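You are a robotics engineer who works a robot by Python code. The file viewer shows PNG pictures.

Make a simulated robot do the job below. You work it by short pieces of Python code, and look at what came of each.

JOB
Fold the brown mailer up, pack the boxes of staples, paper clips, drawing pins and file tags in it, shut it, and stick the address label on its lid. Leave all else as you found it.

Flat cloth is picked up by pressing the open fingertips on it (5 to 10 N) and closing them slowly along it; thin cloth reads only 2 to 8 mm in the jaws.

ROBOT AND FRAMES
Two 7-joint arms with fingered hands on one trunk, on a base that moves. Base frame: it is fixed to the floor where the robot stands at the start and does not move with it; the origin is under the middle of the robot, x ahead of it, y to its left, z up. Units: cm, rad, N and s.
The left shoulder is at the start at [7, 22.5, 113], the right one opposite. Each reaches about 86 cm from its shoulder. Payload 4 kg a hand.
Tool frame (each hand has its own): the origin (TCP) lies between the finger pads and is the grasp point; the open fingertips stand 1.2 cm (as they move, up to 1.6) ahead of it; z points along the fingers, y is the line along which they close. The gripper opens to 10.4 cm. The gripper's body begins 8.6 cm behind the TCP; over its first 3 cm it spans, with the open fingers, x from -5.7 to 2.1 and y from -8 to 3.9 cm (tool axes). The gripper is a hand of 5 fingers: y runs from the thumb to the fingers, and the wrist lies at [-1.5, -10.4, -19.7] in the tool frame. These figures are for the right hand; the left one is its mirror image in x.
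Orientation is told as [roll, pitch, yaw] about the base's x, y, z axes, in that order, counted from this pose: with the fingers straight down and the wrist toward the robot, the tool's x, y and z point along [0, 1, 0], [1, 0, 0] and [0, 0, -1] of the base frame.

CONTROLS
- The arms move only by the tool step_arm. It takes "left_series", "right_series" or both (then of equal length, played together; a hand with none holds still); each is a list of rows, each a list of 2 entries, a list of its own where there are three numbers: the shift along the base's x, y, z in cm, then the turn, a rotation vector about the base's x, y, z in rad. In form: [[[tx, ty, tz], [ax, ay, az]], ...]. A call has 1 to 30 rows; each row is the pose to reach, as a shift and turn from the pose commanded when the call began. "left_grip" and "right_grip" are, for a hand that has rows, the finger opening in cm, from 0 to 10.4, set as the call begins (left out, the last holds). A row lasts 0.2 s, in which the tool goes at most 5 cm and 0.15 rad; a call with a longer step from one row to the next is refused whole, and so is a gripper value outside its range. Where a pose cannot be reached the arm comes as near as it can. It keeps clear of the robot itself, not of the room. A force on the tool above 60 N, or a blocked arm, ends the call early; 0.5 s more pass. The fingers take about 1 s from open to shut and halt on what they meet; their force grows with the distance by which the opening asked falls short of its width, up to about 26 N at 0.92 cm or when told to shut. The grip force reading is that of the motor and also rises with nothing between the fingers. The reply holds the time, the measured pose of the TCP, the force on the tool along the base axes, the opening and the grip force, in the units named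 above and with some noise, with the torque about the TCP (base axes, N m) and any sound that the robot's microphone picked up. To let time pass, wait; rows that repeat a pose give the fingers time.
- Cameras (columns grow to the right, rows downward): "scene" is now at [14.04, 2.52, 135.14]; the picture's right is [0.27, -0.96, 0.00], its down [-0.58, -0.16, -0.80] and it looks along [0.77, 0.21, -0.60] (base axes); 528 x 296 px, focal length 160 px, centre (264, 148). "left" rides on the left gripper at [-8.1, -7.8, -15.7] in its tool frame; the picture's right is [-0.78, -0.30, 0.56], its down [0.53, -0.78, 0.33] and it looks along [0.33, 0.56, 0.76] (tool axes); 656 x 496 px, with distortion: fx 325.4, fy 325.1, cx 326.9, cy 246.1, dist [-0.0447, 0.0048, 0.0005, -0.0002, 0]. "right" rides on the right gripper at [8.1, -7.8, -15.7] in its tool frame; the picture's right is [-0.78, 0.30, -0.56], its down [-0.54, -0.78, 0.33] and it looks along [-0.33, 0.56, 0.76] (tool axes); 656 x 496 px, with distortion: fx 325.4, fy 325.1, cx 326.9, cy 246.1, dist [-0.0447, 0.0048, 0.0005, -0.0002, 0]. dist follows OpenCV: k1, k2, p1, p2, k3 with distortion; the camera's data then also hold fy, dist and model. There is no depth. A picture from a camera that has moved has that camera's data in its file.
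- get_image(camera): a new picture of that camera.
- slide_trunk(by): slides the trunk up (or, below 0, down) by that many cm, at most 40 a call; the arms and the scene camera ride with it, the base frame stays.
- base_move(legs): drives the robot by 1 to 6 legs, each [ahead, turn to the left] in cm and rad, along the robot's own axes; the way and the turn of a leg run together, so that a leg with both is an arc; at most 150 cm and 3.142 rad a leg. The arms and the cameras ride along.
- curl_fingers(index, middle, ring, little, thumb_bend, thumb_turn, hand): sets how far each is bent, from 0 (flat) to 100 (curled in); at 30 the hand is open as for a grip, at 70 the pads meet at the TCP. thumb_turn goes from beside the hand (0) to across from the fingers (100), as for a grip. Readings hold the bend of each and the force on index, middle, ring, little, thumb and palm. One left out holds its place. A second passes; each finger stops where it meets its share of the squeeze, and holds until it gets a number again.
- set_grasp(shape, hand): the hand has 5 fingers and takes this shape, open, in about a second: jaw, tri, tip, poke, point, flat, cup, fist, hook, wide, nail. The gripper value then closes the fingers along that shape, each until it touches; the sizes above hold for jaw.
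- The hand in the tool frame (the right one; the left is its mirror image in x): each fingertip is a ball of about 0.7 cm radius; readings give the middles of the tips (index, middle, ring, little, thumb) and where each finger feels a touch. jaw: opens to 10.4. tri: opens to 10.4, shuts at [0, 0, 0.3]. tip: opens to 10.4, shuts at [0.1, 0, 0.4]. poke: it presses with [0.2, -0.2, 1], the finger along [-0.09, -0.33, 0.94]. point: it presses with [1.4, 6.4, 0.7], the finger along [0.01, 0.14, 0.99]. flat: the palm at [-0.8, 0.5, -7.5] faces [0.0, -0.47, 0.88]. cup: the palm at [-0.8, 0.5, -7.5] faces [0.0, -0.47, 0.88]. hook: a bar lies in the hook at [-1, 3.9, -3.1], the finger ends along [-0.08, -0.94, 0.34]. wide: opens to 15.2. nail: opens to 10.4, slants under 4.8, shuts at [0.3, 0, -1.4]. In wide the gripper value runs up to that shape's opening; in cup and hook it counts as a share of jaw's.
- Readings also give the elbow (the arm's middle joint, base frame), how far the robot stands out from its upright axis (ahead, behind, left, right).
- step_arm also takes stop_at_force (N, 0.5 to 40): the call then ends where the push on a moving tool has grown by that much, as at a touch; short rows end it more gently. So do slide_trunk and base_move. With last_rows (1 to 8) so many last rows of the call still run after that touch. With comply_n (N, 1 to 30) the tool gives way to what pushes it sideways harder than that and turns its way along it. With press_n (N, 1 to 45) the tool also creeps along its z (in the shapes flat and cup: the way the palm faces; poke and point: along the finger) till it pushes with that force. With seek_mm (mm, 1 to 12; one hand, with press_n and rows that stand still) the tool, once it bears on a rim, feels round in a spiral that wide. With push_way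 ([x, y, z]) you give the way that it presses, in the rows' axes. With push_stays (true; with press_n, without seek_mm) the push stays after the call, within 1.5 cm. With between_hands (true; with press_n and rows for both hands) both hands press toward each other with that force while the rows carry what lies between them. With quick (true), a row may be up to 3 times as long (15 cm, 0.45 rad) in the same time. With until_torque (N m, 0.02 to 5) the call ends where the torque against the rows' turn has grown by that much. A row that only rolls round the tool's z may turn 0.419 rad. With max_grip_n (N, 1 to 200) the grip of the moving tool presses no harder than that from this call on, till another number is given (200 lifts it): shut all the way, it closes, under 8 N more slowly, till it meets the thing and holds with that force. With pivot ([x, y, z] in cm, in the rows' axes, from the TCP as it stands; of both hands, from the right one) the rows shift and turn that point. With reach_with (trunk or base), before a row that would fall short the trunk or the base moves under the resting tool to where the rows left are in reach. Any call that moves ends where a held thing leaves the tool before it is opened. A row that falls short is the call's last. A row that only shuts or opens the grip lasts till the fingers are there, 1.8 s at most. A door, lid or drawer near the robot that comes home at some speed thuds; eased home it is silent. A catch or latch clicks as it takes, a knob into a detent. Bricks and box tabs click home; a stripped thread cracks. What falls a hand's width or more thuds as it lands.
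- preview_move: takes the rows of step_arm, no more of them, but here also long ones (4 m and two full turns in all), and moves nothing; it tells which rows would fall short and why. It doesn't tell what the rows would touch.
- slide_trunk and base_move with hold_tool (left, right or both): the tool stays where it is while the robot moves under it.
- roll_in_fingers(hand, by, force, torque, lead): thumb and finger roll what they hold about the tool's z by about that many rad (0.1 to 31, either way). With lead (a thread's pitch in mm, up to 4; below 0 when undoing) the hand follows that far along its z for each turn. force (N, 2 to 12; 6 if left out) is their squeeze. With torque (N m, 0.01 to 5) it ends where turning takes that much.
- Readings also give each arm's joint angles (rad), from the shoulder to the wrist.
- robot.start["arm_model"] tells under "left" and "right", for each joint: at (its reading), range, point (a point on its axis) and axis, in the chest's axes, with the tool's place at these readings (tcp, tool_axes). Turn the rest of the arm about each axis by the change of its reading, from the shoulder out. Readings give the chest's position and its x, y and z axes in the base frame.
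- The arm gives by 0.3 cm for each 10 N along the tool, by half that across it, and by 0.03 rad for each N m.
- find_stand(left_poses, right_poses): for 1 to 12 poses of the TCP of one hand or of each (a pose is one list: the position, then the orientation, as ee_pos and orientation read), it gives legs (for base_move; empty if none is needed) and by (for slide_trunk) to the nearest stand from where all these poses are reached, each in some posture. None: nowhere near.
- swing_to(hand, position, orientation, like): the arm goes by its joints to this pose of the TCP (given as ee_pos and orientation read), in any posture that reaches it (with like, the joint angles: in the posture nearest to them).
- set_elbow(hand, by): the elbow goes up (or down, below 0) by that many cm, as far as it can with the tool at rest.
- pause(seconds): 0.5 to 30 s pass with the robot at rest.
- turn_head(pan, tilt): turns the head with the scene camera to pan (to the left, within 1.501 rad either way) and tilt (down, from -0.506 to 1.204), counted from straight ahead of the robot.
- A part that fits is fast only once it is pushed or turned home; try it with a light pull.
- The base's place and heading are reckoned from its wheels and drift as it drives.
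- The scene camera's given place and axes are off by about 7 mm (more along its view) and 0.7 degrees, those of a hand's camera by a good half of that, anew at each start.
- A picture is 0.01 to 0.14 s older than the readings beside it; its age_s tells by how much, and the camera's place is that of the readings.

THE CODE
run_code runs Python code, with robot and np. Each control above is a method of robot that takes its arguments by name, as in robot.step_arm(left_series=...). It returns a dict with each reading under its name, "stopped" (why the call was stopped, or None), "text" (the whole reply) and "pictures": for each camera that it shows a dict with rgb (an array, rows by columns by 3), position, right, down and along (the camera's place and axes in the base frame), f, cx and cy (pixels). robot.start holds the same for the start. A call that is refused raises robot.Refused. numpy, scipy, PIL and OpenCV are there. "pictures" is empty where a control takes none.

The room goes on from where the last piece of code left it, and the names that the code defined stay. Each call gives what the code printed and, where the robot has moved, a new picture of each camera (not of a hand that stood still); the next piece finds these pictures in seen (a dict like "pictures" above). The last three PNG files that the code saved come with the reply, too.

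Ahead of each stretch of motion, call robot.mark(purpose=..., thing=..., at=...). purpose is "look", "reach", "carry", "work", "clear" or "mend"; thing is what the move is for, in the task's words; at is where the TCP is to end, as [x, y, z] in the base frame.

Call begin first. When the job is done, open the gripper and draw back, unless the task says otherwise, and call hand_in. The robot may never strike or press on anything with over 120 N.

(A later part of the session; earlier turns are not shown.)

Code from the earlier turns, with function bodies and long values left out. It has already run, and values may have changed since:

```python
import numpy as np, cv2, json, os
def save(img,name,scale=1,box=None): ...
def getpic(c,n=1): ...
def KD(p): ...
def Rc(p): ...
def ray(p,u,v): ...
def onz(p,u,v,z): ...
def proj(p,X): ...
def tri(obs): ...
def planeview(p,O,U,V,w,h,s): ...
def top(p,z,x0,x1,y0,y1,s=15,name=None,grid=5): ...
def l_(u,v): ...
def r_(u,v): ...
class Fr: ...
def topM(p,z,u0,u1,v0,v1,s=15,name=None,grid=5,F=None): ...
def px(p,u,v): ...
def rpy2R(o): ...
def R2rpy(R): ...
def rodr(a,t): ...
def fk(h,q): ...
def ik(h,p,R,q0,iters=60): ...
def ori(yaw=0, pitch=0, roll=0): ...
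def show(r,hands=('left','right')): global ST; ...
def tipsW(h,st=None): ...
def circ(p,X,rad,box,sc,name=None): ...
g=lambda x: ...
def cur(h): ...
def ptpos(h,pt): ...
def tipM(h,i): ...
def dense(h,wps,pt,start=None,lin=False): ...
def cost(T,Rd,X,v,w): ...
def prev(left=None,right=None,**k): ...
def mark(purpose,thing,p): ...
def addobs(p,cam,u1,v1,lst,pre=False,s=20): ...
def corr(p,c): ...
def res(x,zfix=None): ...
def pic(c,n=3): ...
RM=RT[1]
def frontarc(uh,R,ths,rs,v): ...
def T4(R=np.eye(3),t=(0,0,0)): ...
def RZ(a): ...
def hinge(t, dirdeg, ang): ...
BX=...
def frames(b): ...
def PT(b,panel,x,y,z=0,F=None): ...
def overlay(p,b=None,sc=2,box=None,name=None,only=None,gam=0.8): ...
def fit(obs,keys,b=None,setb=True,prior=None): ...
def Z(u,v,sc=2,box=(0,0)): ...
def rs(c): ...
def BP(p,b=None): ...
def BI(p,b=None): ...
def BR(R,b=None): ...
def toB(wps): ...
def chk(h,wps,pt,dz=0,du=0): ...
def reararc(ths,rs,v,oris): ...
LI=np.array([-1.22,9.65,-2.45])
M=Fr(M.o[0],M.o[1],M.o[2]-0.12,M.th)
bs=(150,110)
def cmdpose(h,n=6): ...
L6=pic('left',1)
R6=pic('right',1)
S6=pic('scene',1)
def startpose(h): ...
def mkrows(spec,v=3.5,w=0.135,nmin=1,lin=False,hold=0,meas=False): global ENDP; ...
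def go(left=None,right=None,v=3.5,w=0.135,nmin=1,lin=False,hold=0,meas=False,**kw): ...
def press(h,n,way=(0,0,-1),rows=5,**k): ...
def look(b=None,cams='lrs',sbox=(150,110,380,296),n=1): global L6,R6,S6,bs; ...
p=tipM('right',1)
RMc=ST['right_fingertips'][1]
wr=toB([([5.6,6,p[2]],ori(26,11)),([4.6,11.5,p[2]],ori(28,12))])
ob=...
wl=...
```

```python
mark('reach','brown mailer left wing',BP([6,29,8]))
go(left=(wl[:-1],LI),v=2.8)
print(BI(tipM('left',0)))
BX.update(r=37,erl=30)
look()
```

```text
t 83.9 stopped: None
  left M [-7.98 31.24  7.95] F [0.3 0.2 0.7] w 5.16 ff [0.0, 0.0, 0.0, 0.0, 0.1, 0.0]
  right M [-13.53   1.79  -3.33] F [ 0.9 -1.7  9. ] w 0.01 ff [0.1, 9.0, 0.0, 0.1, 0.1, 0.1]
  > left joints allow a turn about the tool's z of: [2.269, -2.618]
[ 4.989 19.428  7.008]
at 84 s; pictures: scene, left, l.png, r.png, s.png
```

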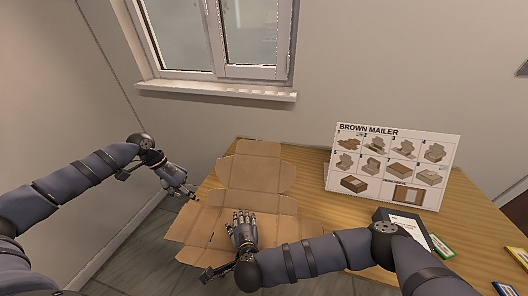

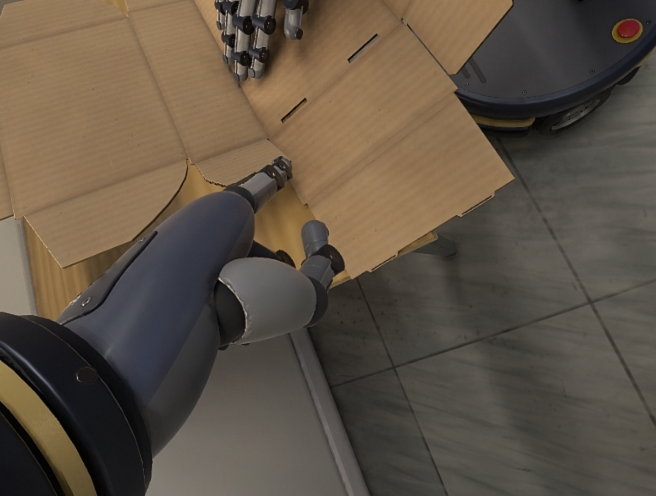

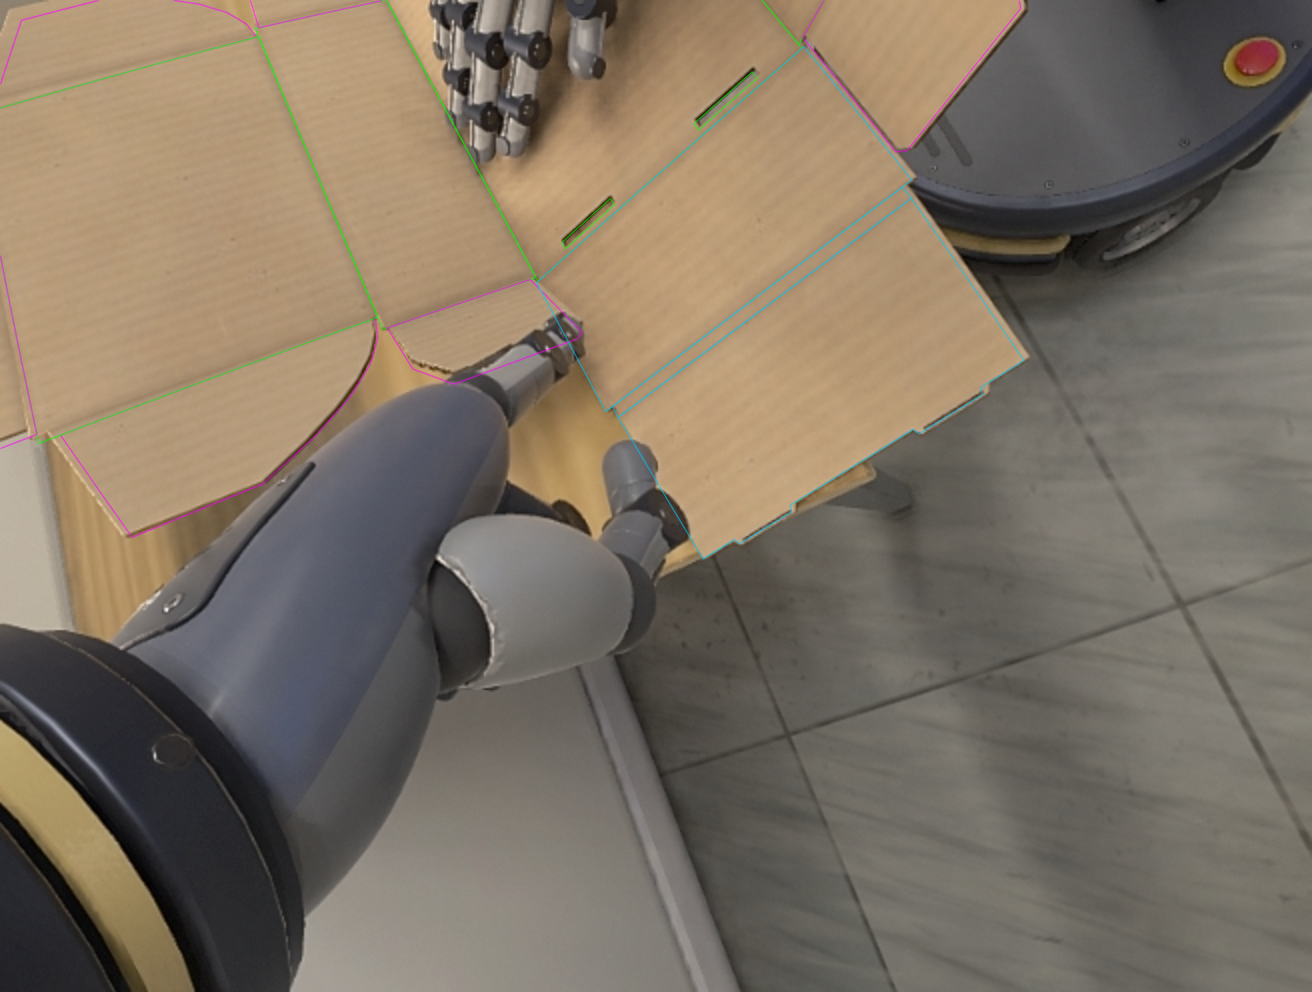

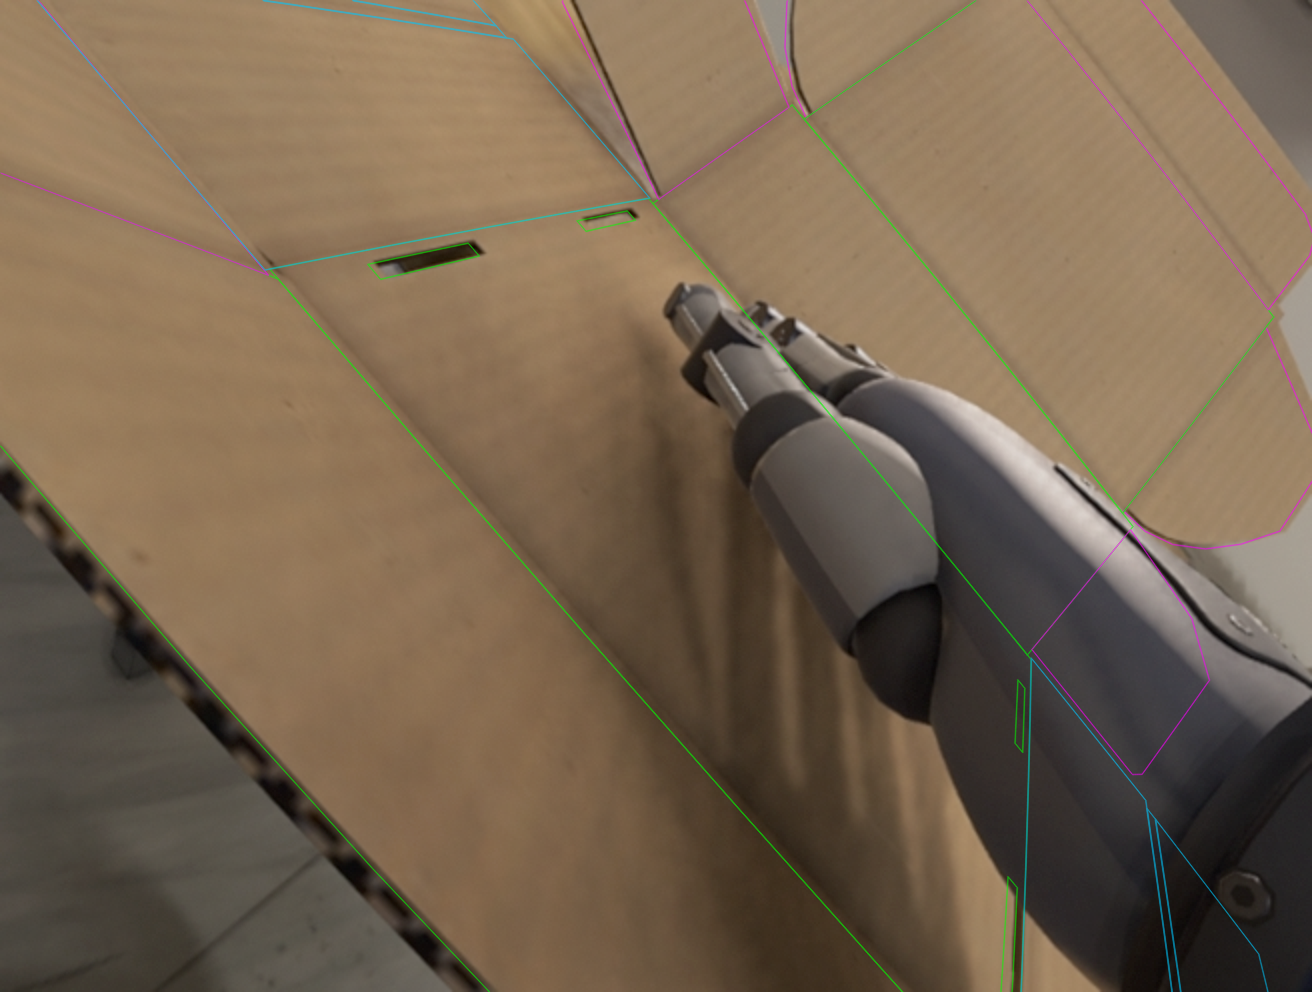

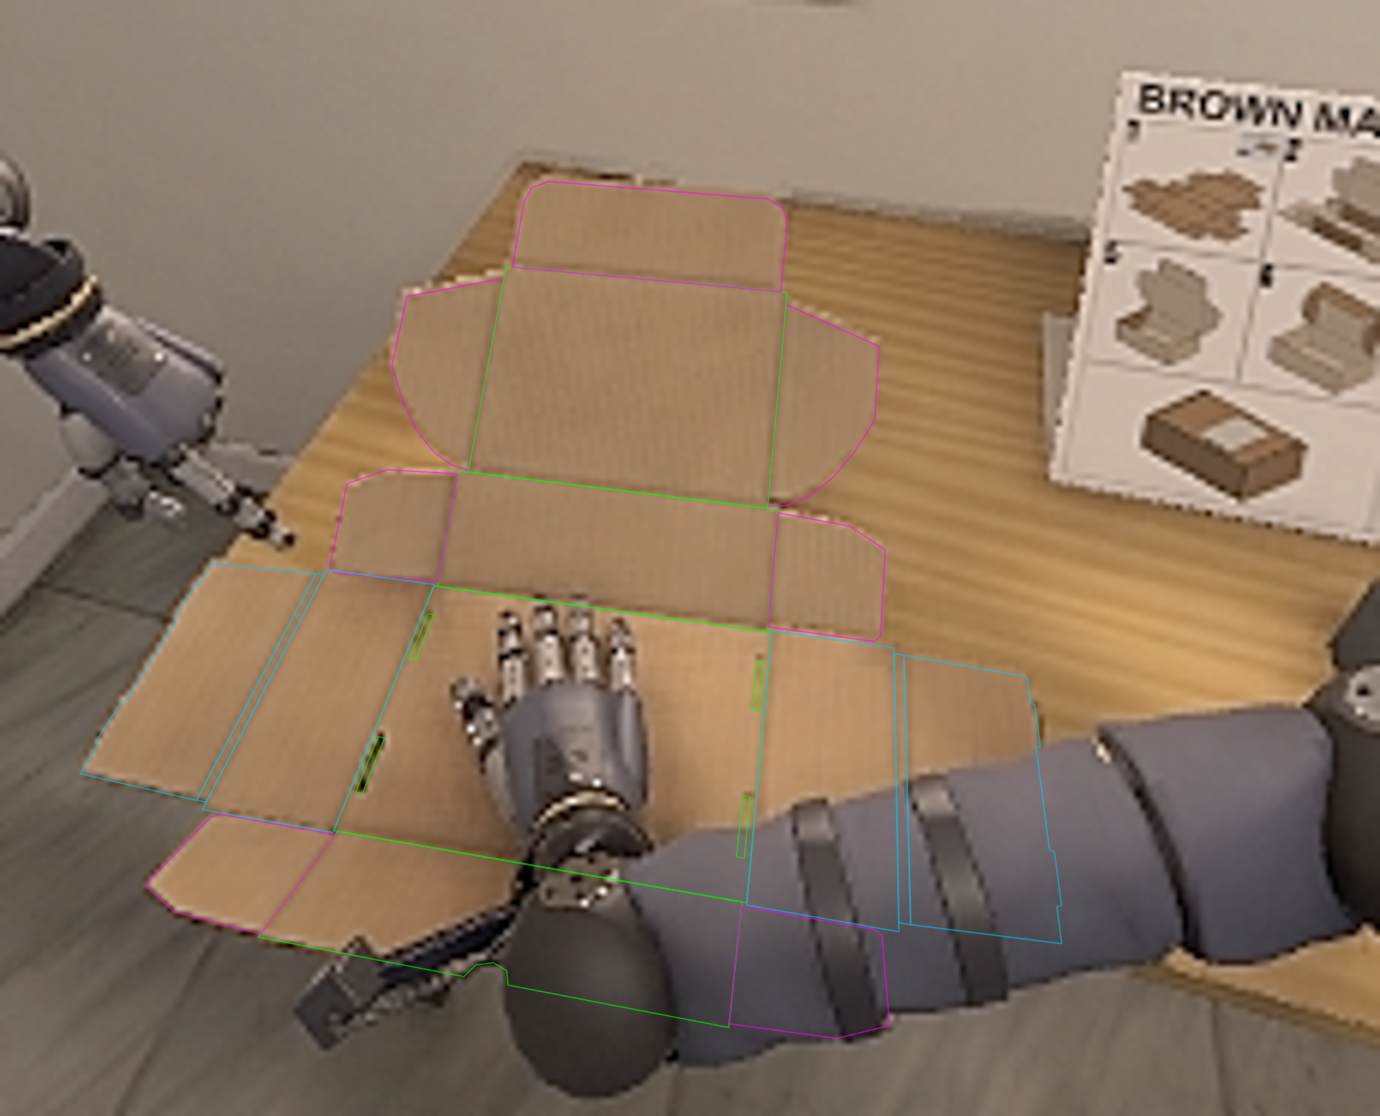

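```python
BX.update(r=38,erl=33,lid=-1)
go(left=(toB([([4.5,14.9,1.3],ori(-104,-24))]),LI),v=2)
press('left',24,rows=6)
print(BI(tipM('left',0)))
wr=toB([([5,2,3.5],ori(26,6)),([3,-10,9.5],ori(48,-2)),([10.5,-22,10],ori(72,4))])
prev(right=(wr,RM))
mark('reach','brown mailer rear wall',BP([8,-32,6]))
go(right=(wr,RM),v=3.5)
r=show(robot.set_grasp(shape='point',hand='right'));r=show(robot.curl_fingers(index=0,hand='right'));print(r['right_bend'],r['right_fingertips'])
RI=LI*[-1,1,1]
look(cams='ls')
```

```text
t 86.0 stopped: None
  left M [-5.22 26.36  3.08] F [-0.2  0.1  0.4] w 5.16 ff [0.1, 0.0, 0.1, 0.1, 0.1, 0.0]
  right M [-13.53   1.8   -3.33] F [ 1.1 -0.6  8.2] w 0.01 ff [0.0, 8.6, 0.1, 0.1, 0.1, 0.0]
  > left joints allow a turn about the tool's z of: [2.269, -4.014]
t 87.7 stopped: None
  left M [-5.01 26.28  1.34] F [ 0.7  3.2 14.4] w 5.83 ff [14.3, 0.0, 0.0, 0.0, 0.1, 0.0]
  right M [-13.54   1.77  -3.24] F [1.1 0.1 8.2] w 0.01 ff [0.0, 7.9, 0.1, 0.1, 0.0, 0.1]
  > left joints allow a turn about the tool's z of: [2.269, -4.189]
[ 4.409 13.898  0.735]
11 rows: every row is in reach
right fingertips at the last pose, as now bent (base frame): [[60.3, 16.5, 86.6], [62.5, 17.7, 86.1], [64.8, 17.2, 86.5], [67.3, 15.2, 87.5], [58.2, 11.9, 88.5]]
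t 91.2 stopped: None
  left M [-5.13 26.12  0.76] F [-0.7  5.4 23.4] w 5.84 ff [23.0, 0.0, 0.0, 0.0, 0.0, 0.1]
  right M [ -0.52 -29.18   7.35] F [0.6 0.3 0.8] w 0.01 ff [0.1, 0.1, 0.1, 0.0, 0.0, 0.0]
  > right joints allow a turn about the tool's z of: [0.175, -2.618]
t 92.0 stopped: None
  left M [-5.13 26.1   0.79] F [-0.6  5.  25. ] w 5.75 ff [24.7, 0.1, 0.1, 0.0, 0.0, 0.1]
  right M [ -0.66 -29.19   7.37] F [-1.1  0.8  0.1] w 0.01 ff [0.1, 0.0, 0.0, 0.0, 0.0, 0.0]
t 93.3 stopped: None
  left M [-5.14 26.08  0.8 ] F [-0.5  5.6 24. ] w 5.78 ff [24.1, 0.1, 0.0, 0.0, 0.0, 0.1]
  right M [ -0.66 -29.17   7.38] F [ 0.6 -0.2  0.3] w 4.43 ff [0.0, 0.1, 0.0, 0.1, 0.0, 0.0]
[6.0, 100.0, 100.0, 100.0, 99.0, 87.0] [[1.11, 8.91, -1.61], [-0.96, -0.74, -5.69], [-2.53, -0.85, -6.27], [-3.74, -0.98, -6.7], [1.78, 3.08, -2.73]]
at 93 s; pictures: scene, right, left, l.png, s.png
```

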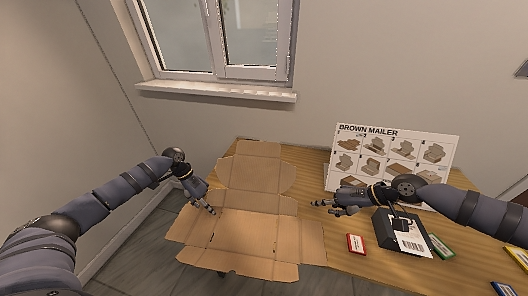

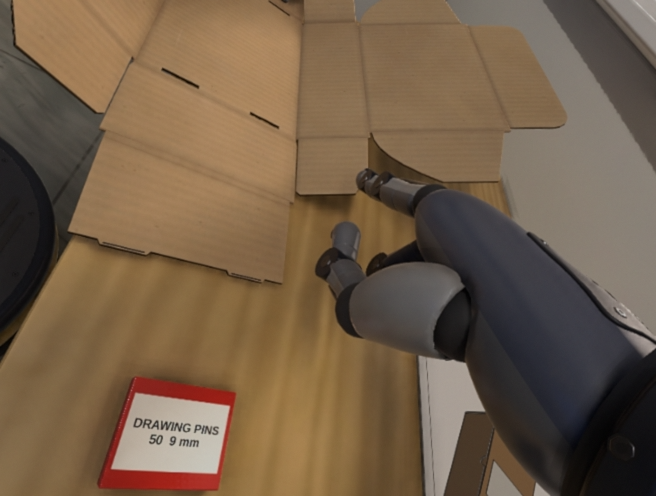

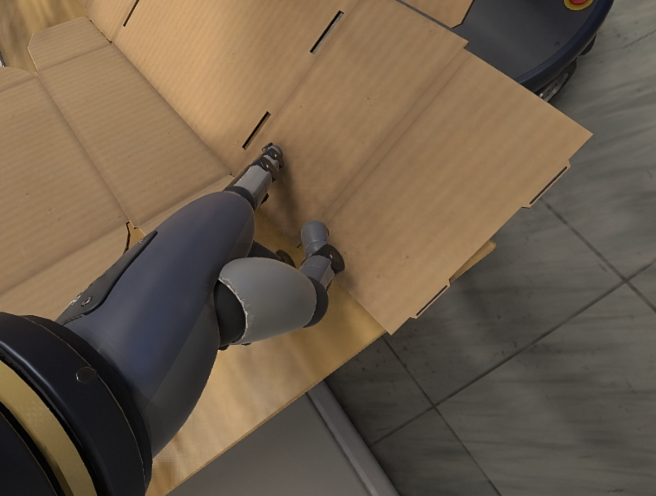

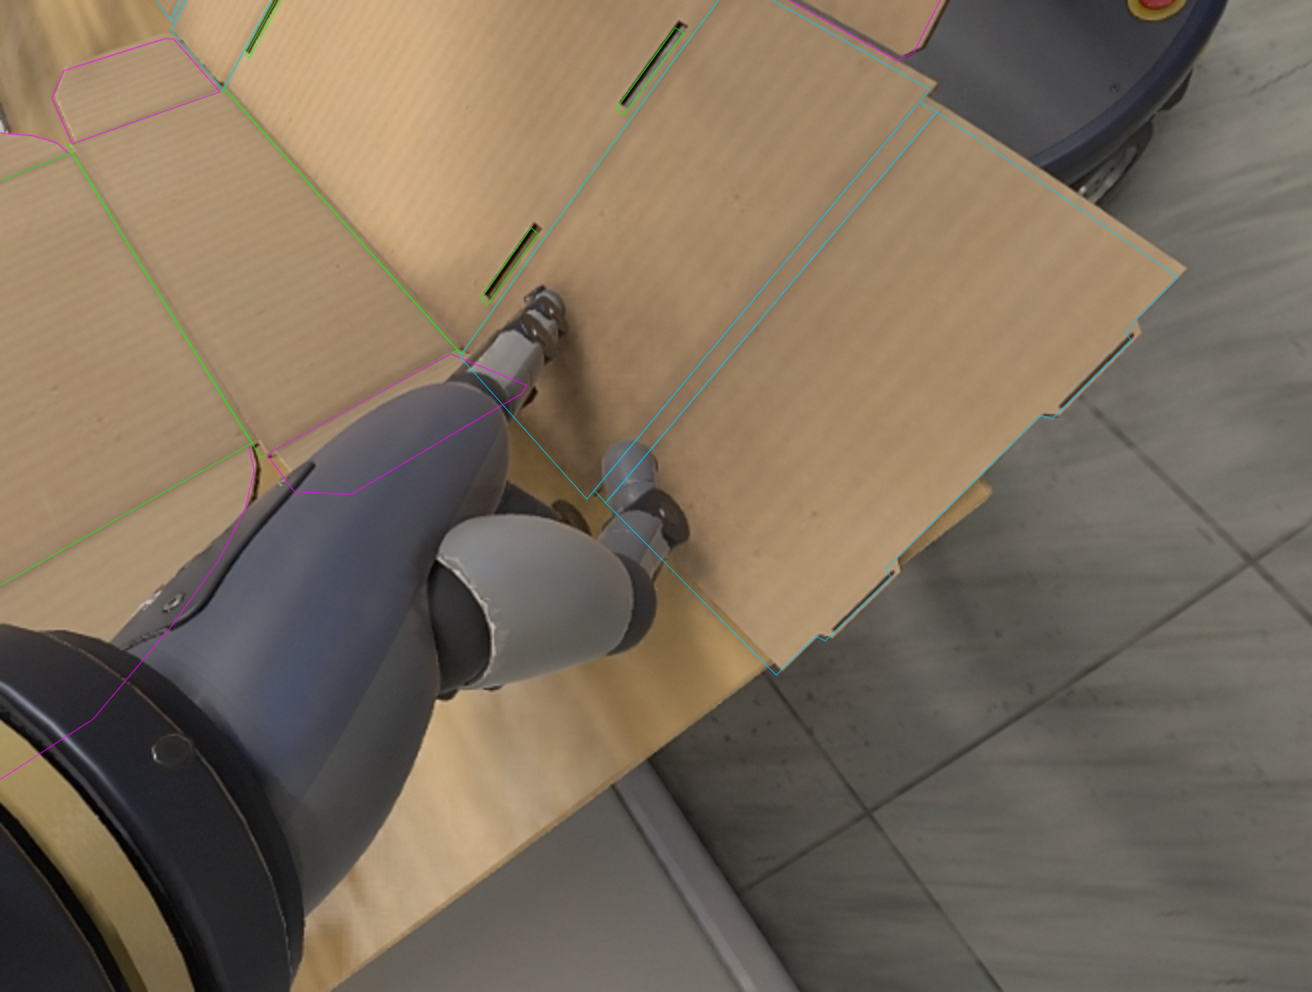

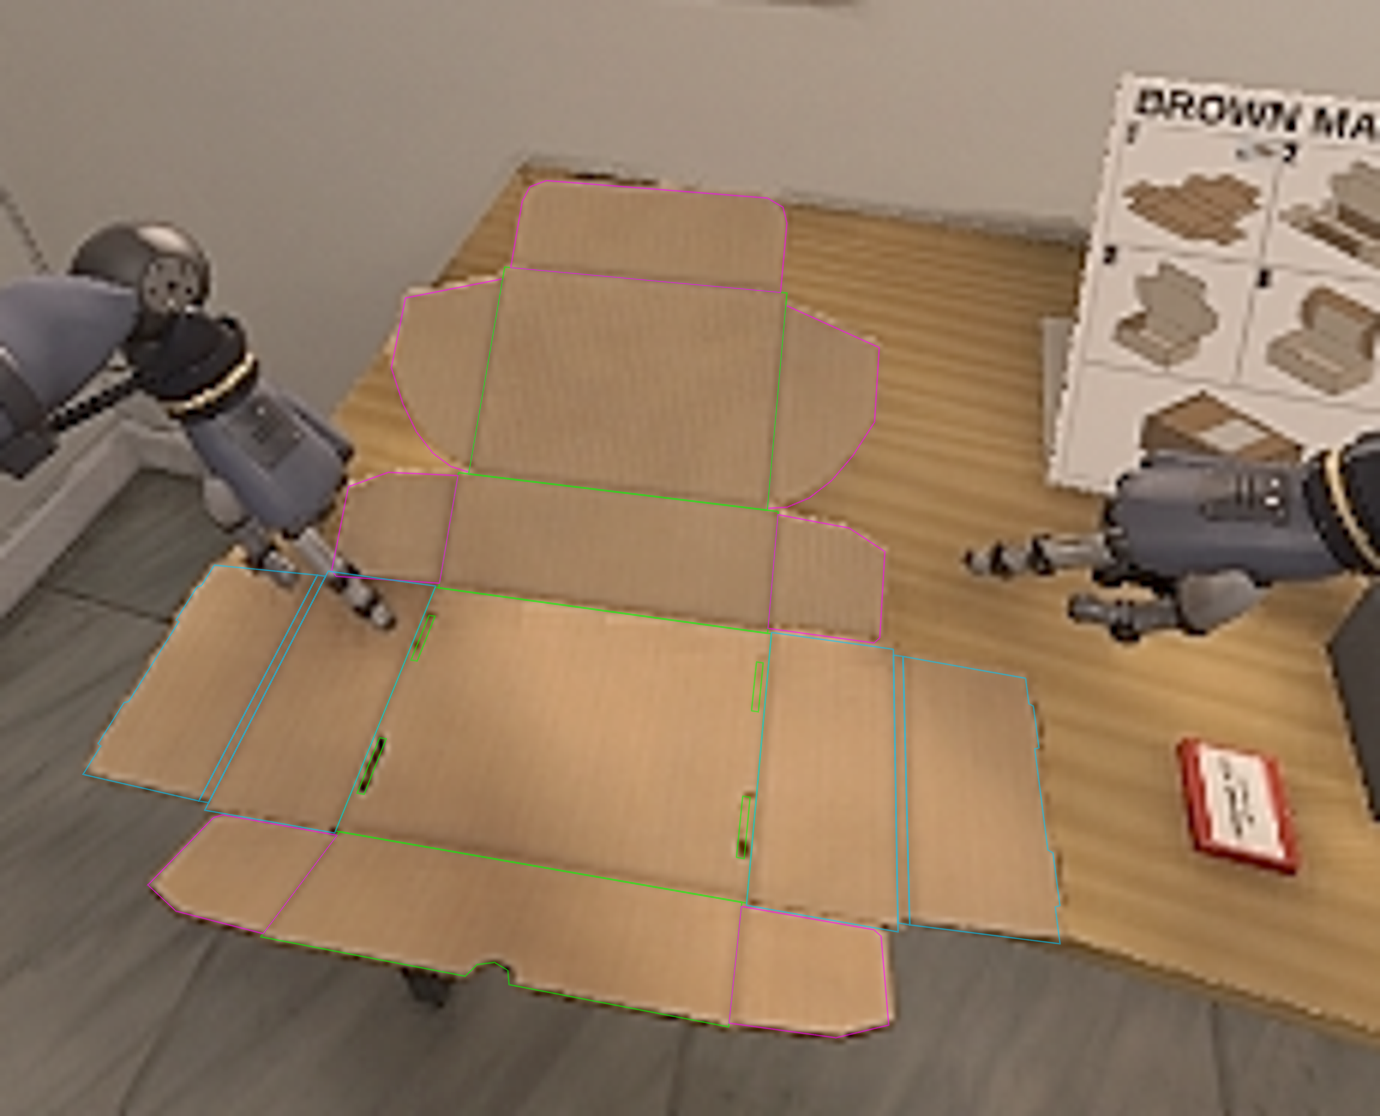

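```python
wr1=toB([([15.5,-21,6.2],ori(76,10)),([17.5,-13,5.2],ori(84,13)),([17.5,-4,5.3],ori(95,13))])
wr2=toB(reararc([50,66,84,104],[10.5,8.3,6.6,6.3],-3,[(101,12),(105,7),(106,0),(104,-8)]))
chk('right',wr1+wr2,RI);prev(right=(wr1+wr2,RI),v=2.5)
for w in wr1+wr2: print(np.round(w[0]+w[1]@(np.array([-1.5,-10.4,-19.7])-RI),1),np.round(w[0]+w[1]@(np.array([-5.8,3,-8])-RI),1))
```

```text
['d53 m0.92', 'd58 m0.74', 'd63 m0.36', 'd62 m0.37', 'd60 m0.44', 'd58 m0.51', 'd55 m0.56']
17 rows: every row is in reach
right fingertips at the last pose, as now bent (base frame): [[51.2, 32.2, 81.6], [58.6, 26.9, 87.1], [59.8, 27.8, 87.7], [60.8, 28.6, 88.1], [54.3, 27.6, 83.6]]
[  6.9 -40.6  19.7] [ 13.2 -26.1  10.5]
[ 11.2 -32.9  17.5] [ 15.4 -17.2   9.1]
[ 14.6 -23.   17.6] [15.7 -6.7  9.2]
[ 14.3 -21.2  20.3] [13.7 -5.1 11.7]
[ 12.1 -19.7  22. ] [10.7 -4.4 12.1]
[  9.  -18.   23.8] [ 7.9 -4.  12.1]
[  5.3 -16.2  26.3] [ 5.3 -3.8 12.8]
at 93 s; pictures: scene
```

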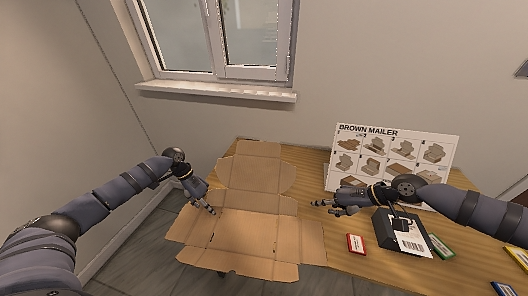

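```python
mark('work','brown mailer rear wall',BP([9,-13,4]))
go(right=(wr1+wr2[:3],RI),v=2.4)
print(BI(tipM('right',0)))
go(right=(wr2[3:],RI),v=0.8,stop_at_force=5)
print(BI(tipM('right',0)),BI(tipM('left',0)))
BX.update(r=102,erl=3)
look()
```

```text
t 97.0 stopped: None
  left M [-4.9  26.01  0.67] F [ 0.2  3.4 22.8] w 5.95 ff [22.9, 0.7, 0.0, 0.0, 0.1, 0.0]
  right M [ 3.85 -9.04  4.05] F [2.7 0.1 0.5] w 5.05 ff [2.3, 0.0, 0.0, 0.1, 0.1, 0.1]
  > right joints allow a turn about the tool's z of: [0.698, -0.698]
[ 9.351 -3.1    6.421]
t 98.7 stopped: None
  left M [-5.08 25.79  0.64] F [ 0.2  2.4 22.5] w 5.94 ff [22.6, 0.8, 0.0, 0.0, 0.0, 0.0]
  right M [ 1.14 -9.89  5.34] F [ 2.2 -1.  -0.2] w 4.81 ff [2.2, 0.0, 0.0, 0.0, 0.0, 0.1]
  > right joints allow a turn about the tool's z of: [0.524, -1.047]
[ 6.525 -3.686  6.04 ] [ 4.348 13.243  0.617]
at 99 s; pictures: scene, right, l.png, r.png, s.png
```

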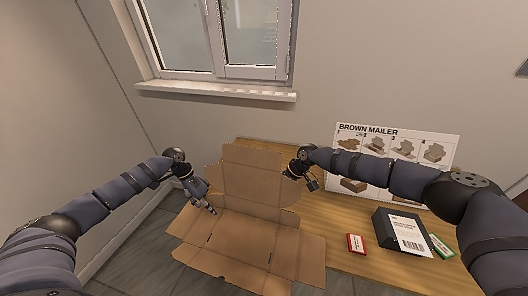

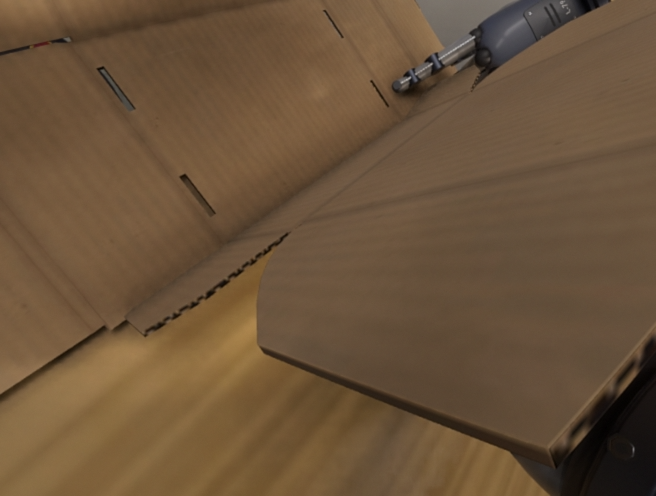

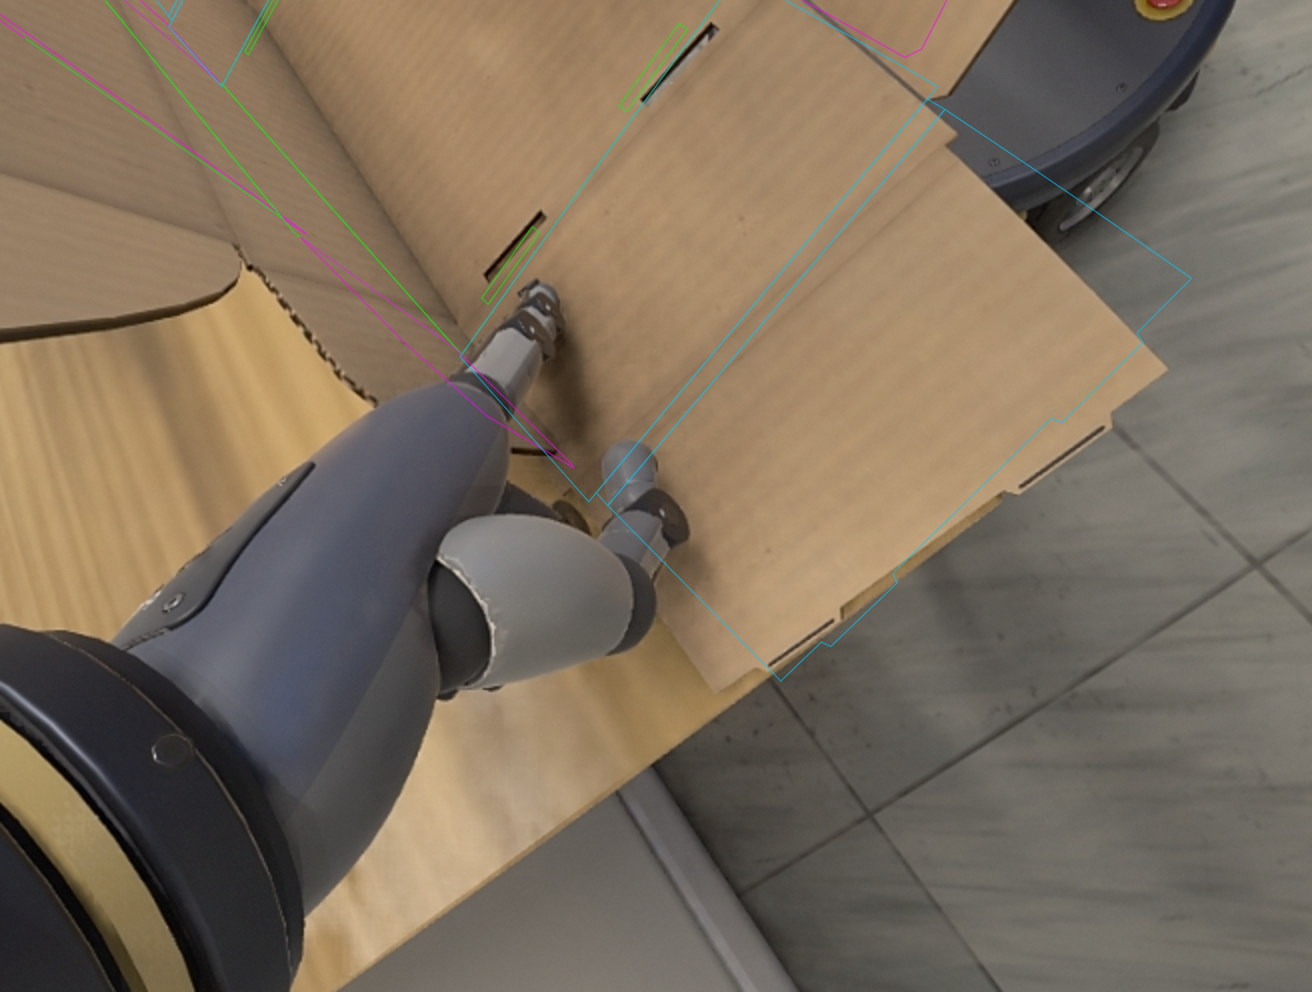

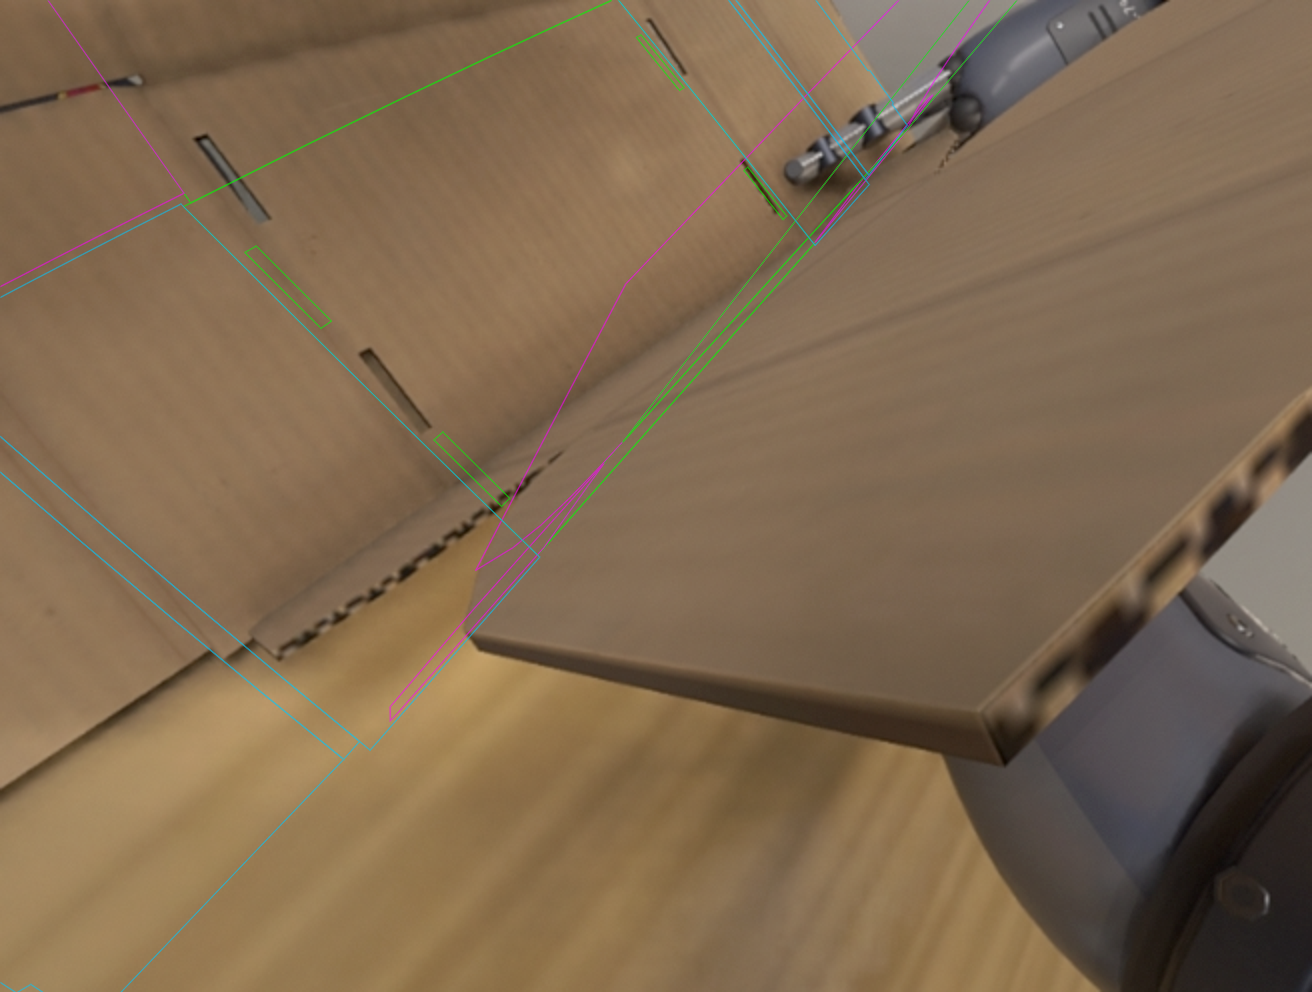

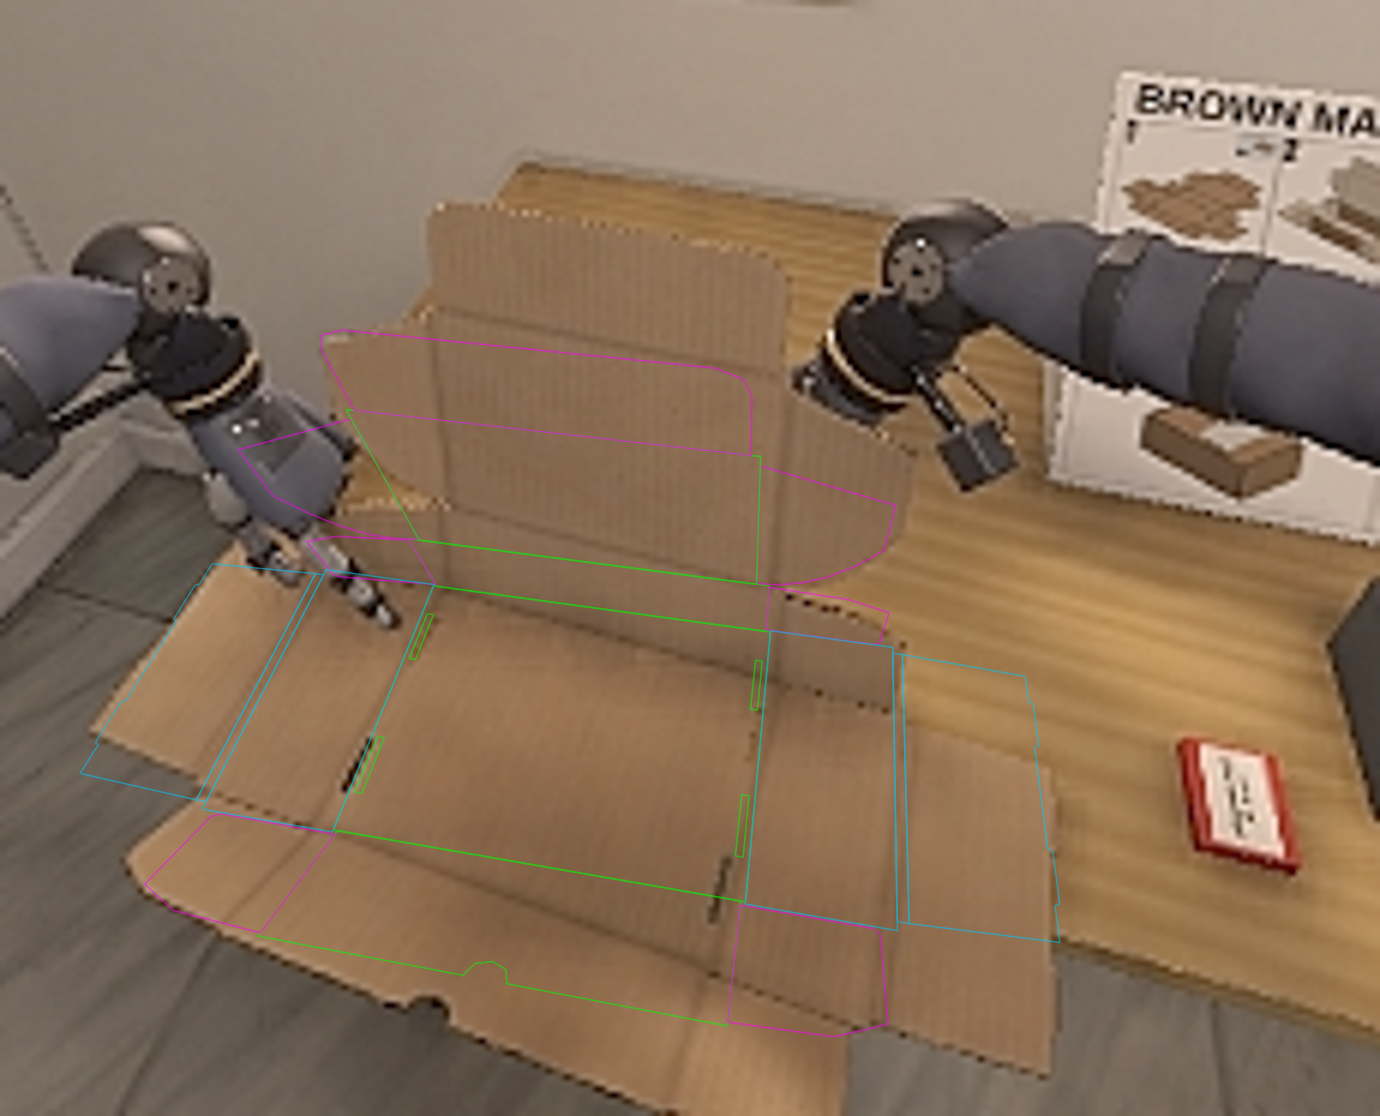

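```python
BX.update(yaw=-3,u=-12.5,r=86)
ob=[(L6,'base',(-4,10.89),Z(680,63)),(L6,'base',(4,10.89),Z(515,246)),(L6,'ol',(7.8,7.75),Z(958,133)),(L6,'il',(7.5,7.03),Z(1168,370)),(L6,'il',(7.5,-7.03),Z(716,690)),(L6,'dl',(0,-0.12),Z(236,243)),(L6,'erl',(6.8,-0.3),Z(556,451)),(R6,'base',(-4,-10.89),Z(233,178)),(R6,'base',(4,-10.89),Z(395,388)),(R6,'dr',(6.7,11.73),Z(993,738)),(R6,'dr',(6.7,6.6),Z(474,640)),(R6,'err',(7.15,5.95),Z(280,657)),(S6,'ir',(7.5,-7.03),Z(1050,1076,6,bs)),(S6,'dl',(6.7,-11.73),Z(324,340,6,bs)),(S6,'efl',(7.15,5.95),Z(126,860,6,bs))]
fit(ob,['u','v','yaw','f','r','lid','erl','dl','dr'])
print(BI(tipM('right',0)),BI(tipM('left',0)))
wr=toB(reararc([89,92,105,125],[12,19,19,19],-5.5,[(108,2),(107,4),(105,-3),(102,-13)]))
chk('right',wr,RI);prev(right=(wr,RI),v=2.5)
```

```text
{'u': -12.41, 'v': 1.71, 'yaw': -0.63, 'f': 37.47, 'r': 82.85, 'lid': -8.69, 'erl': 6.69, 'dl': 10.96, 'dr': 12.11} res [ 3.2  3.2  2.2  7.1  8.3 10.5  1.1  9.8  6.3 13.9 16.8  7.9  2.2  0.2  1.4]
[ 8.789 -3.111  6.04 ] [ 4.533 13.419  0.617]
['d52 m0.76', 'd50 m0.77', 'd45 m0.76', 'd40 m0.58']
11 rows: every row is in reach
right fingertips at the last pose, as now bent (base frame): [[39.8, 26.1, 92.7], [47.4, 19.2, 97.6], [48.7, 19.9, 98.3], [49.8, 20.6, 98.7], [43.5, 20.2, 93.8]]
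at 100 s; pictures: scene, right
```

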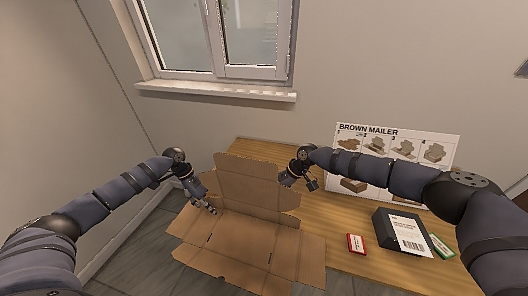

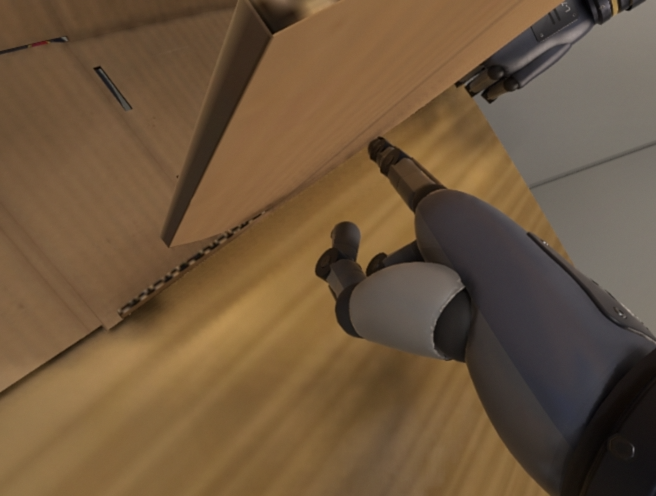

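```python
r=show(robot.pause(seconds=1.0));print(r['right_fingertips'],r['right_bend'])
print(BI(tipM('right',0)),BI(tipM('left',0)))
BX.update(r=86,lid=0,dr=0)
look()
```

```text
t 101.0 stopped: None
  left M [-5.06 25.78  0.64] F [ 0.2  1.7 22.9] w 5.94 ff [23.1, 0.1, 0.0, 0.0, 0.1, 0.0]
  right M [ 1.23 -9.78  5.31] F [ 2.3  0.8 -1.5] w 5.11 ff [2.6, 0.0, 0.0, 0.0, 0.0, 0.0]
[[1.55, 9.66, -2.48], [-0.96, -0.74, -5.69], [-2.53, -0.85, -6.27], [-3.74, -0.98, -6.7], [1.78, 3.08, -2.73]] [0.0, 100.0, 100.0, 100.0, 99.0, 87.0]
[ 8.77  -2.621  6.335] [ 4.495 13.406  0.582]
at 101 s; pictures: scene, right, l.png, r.png, s.png
```

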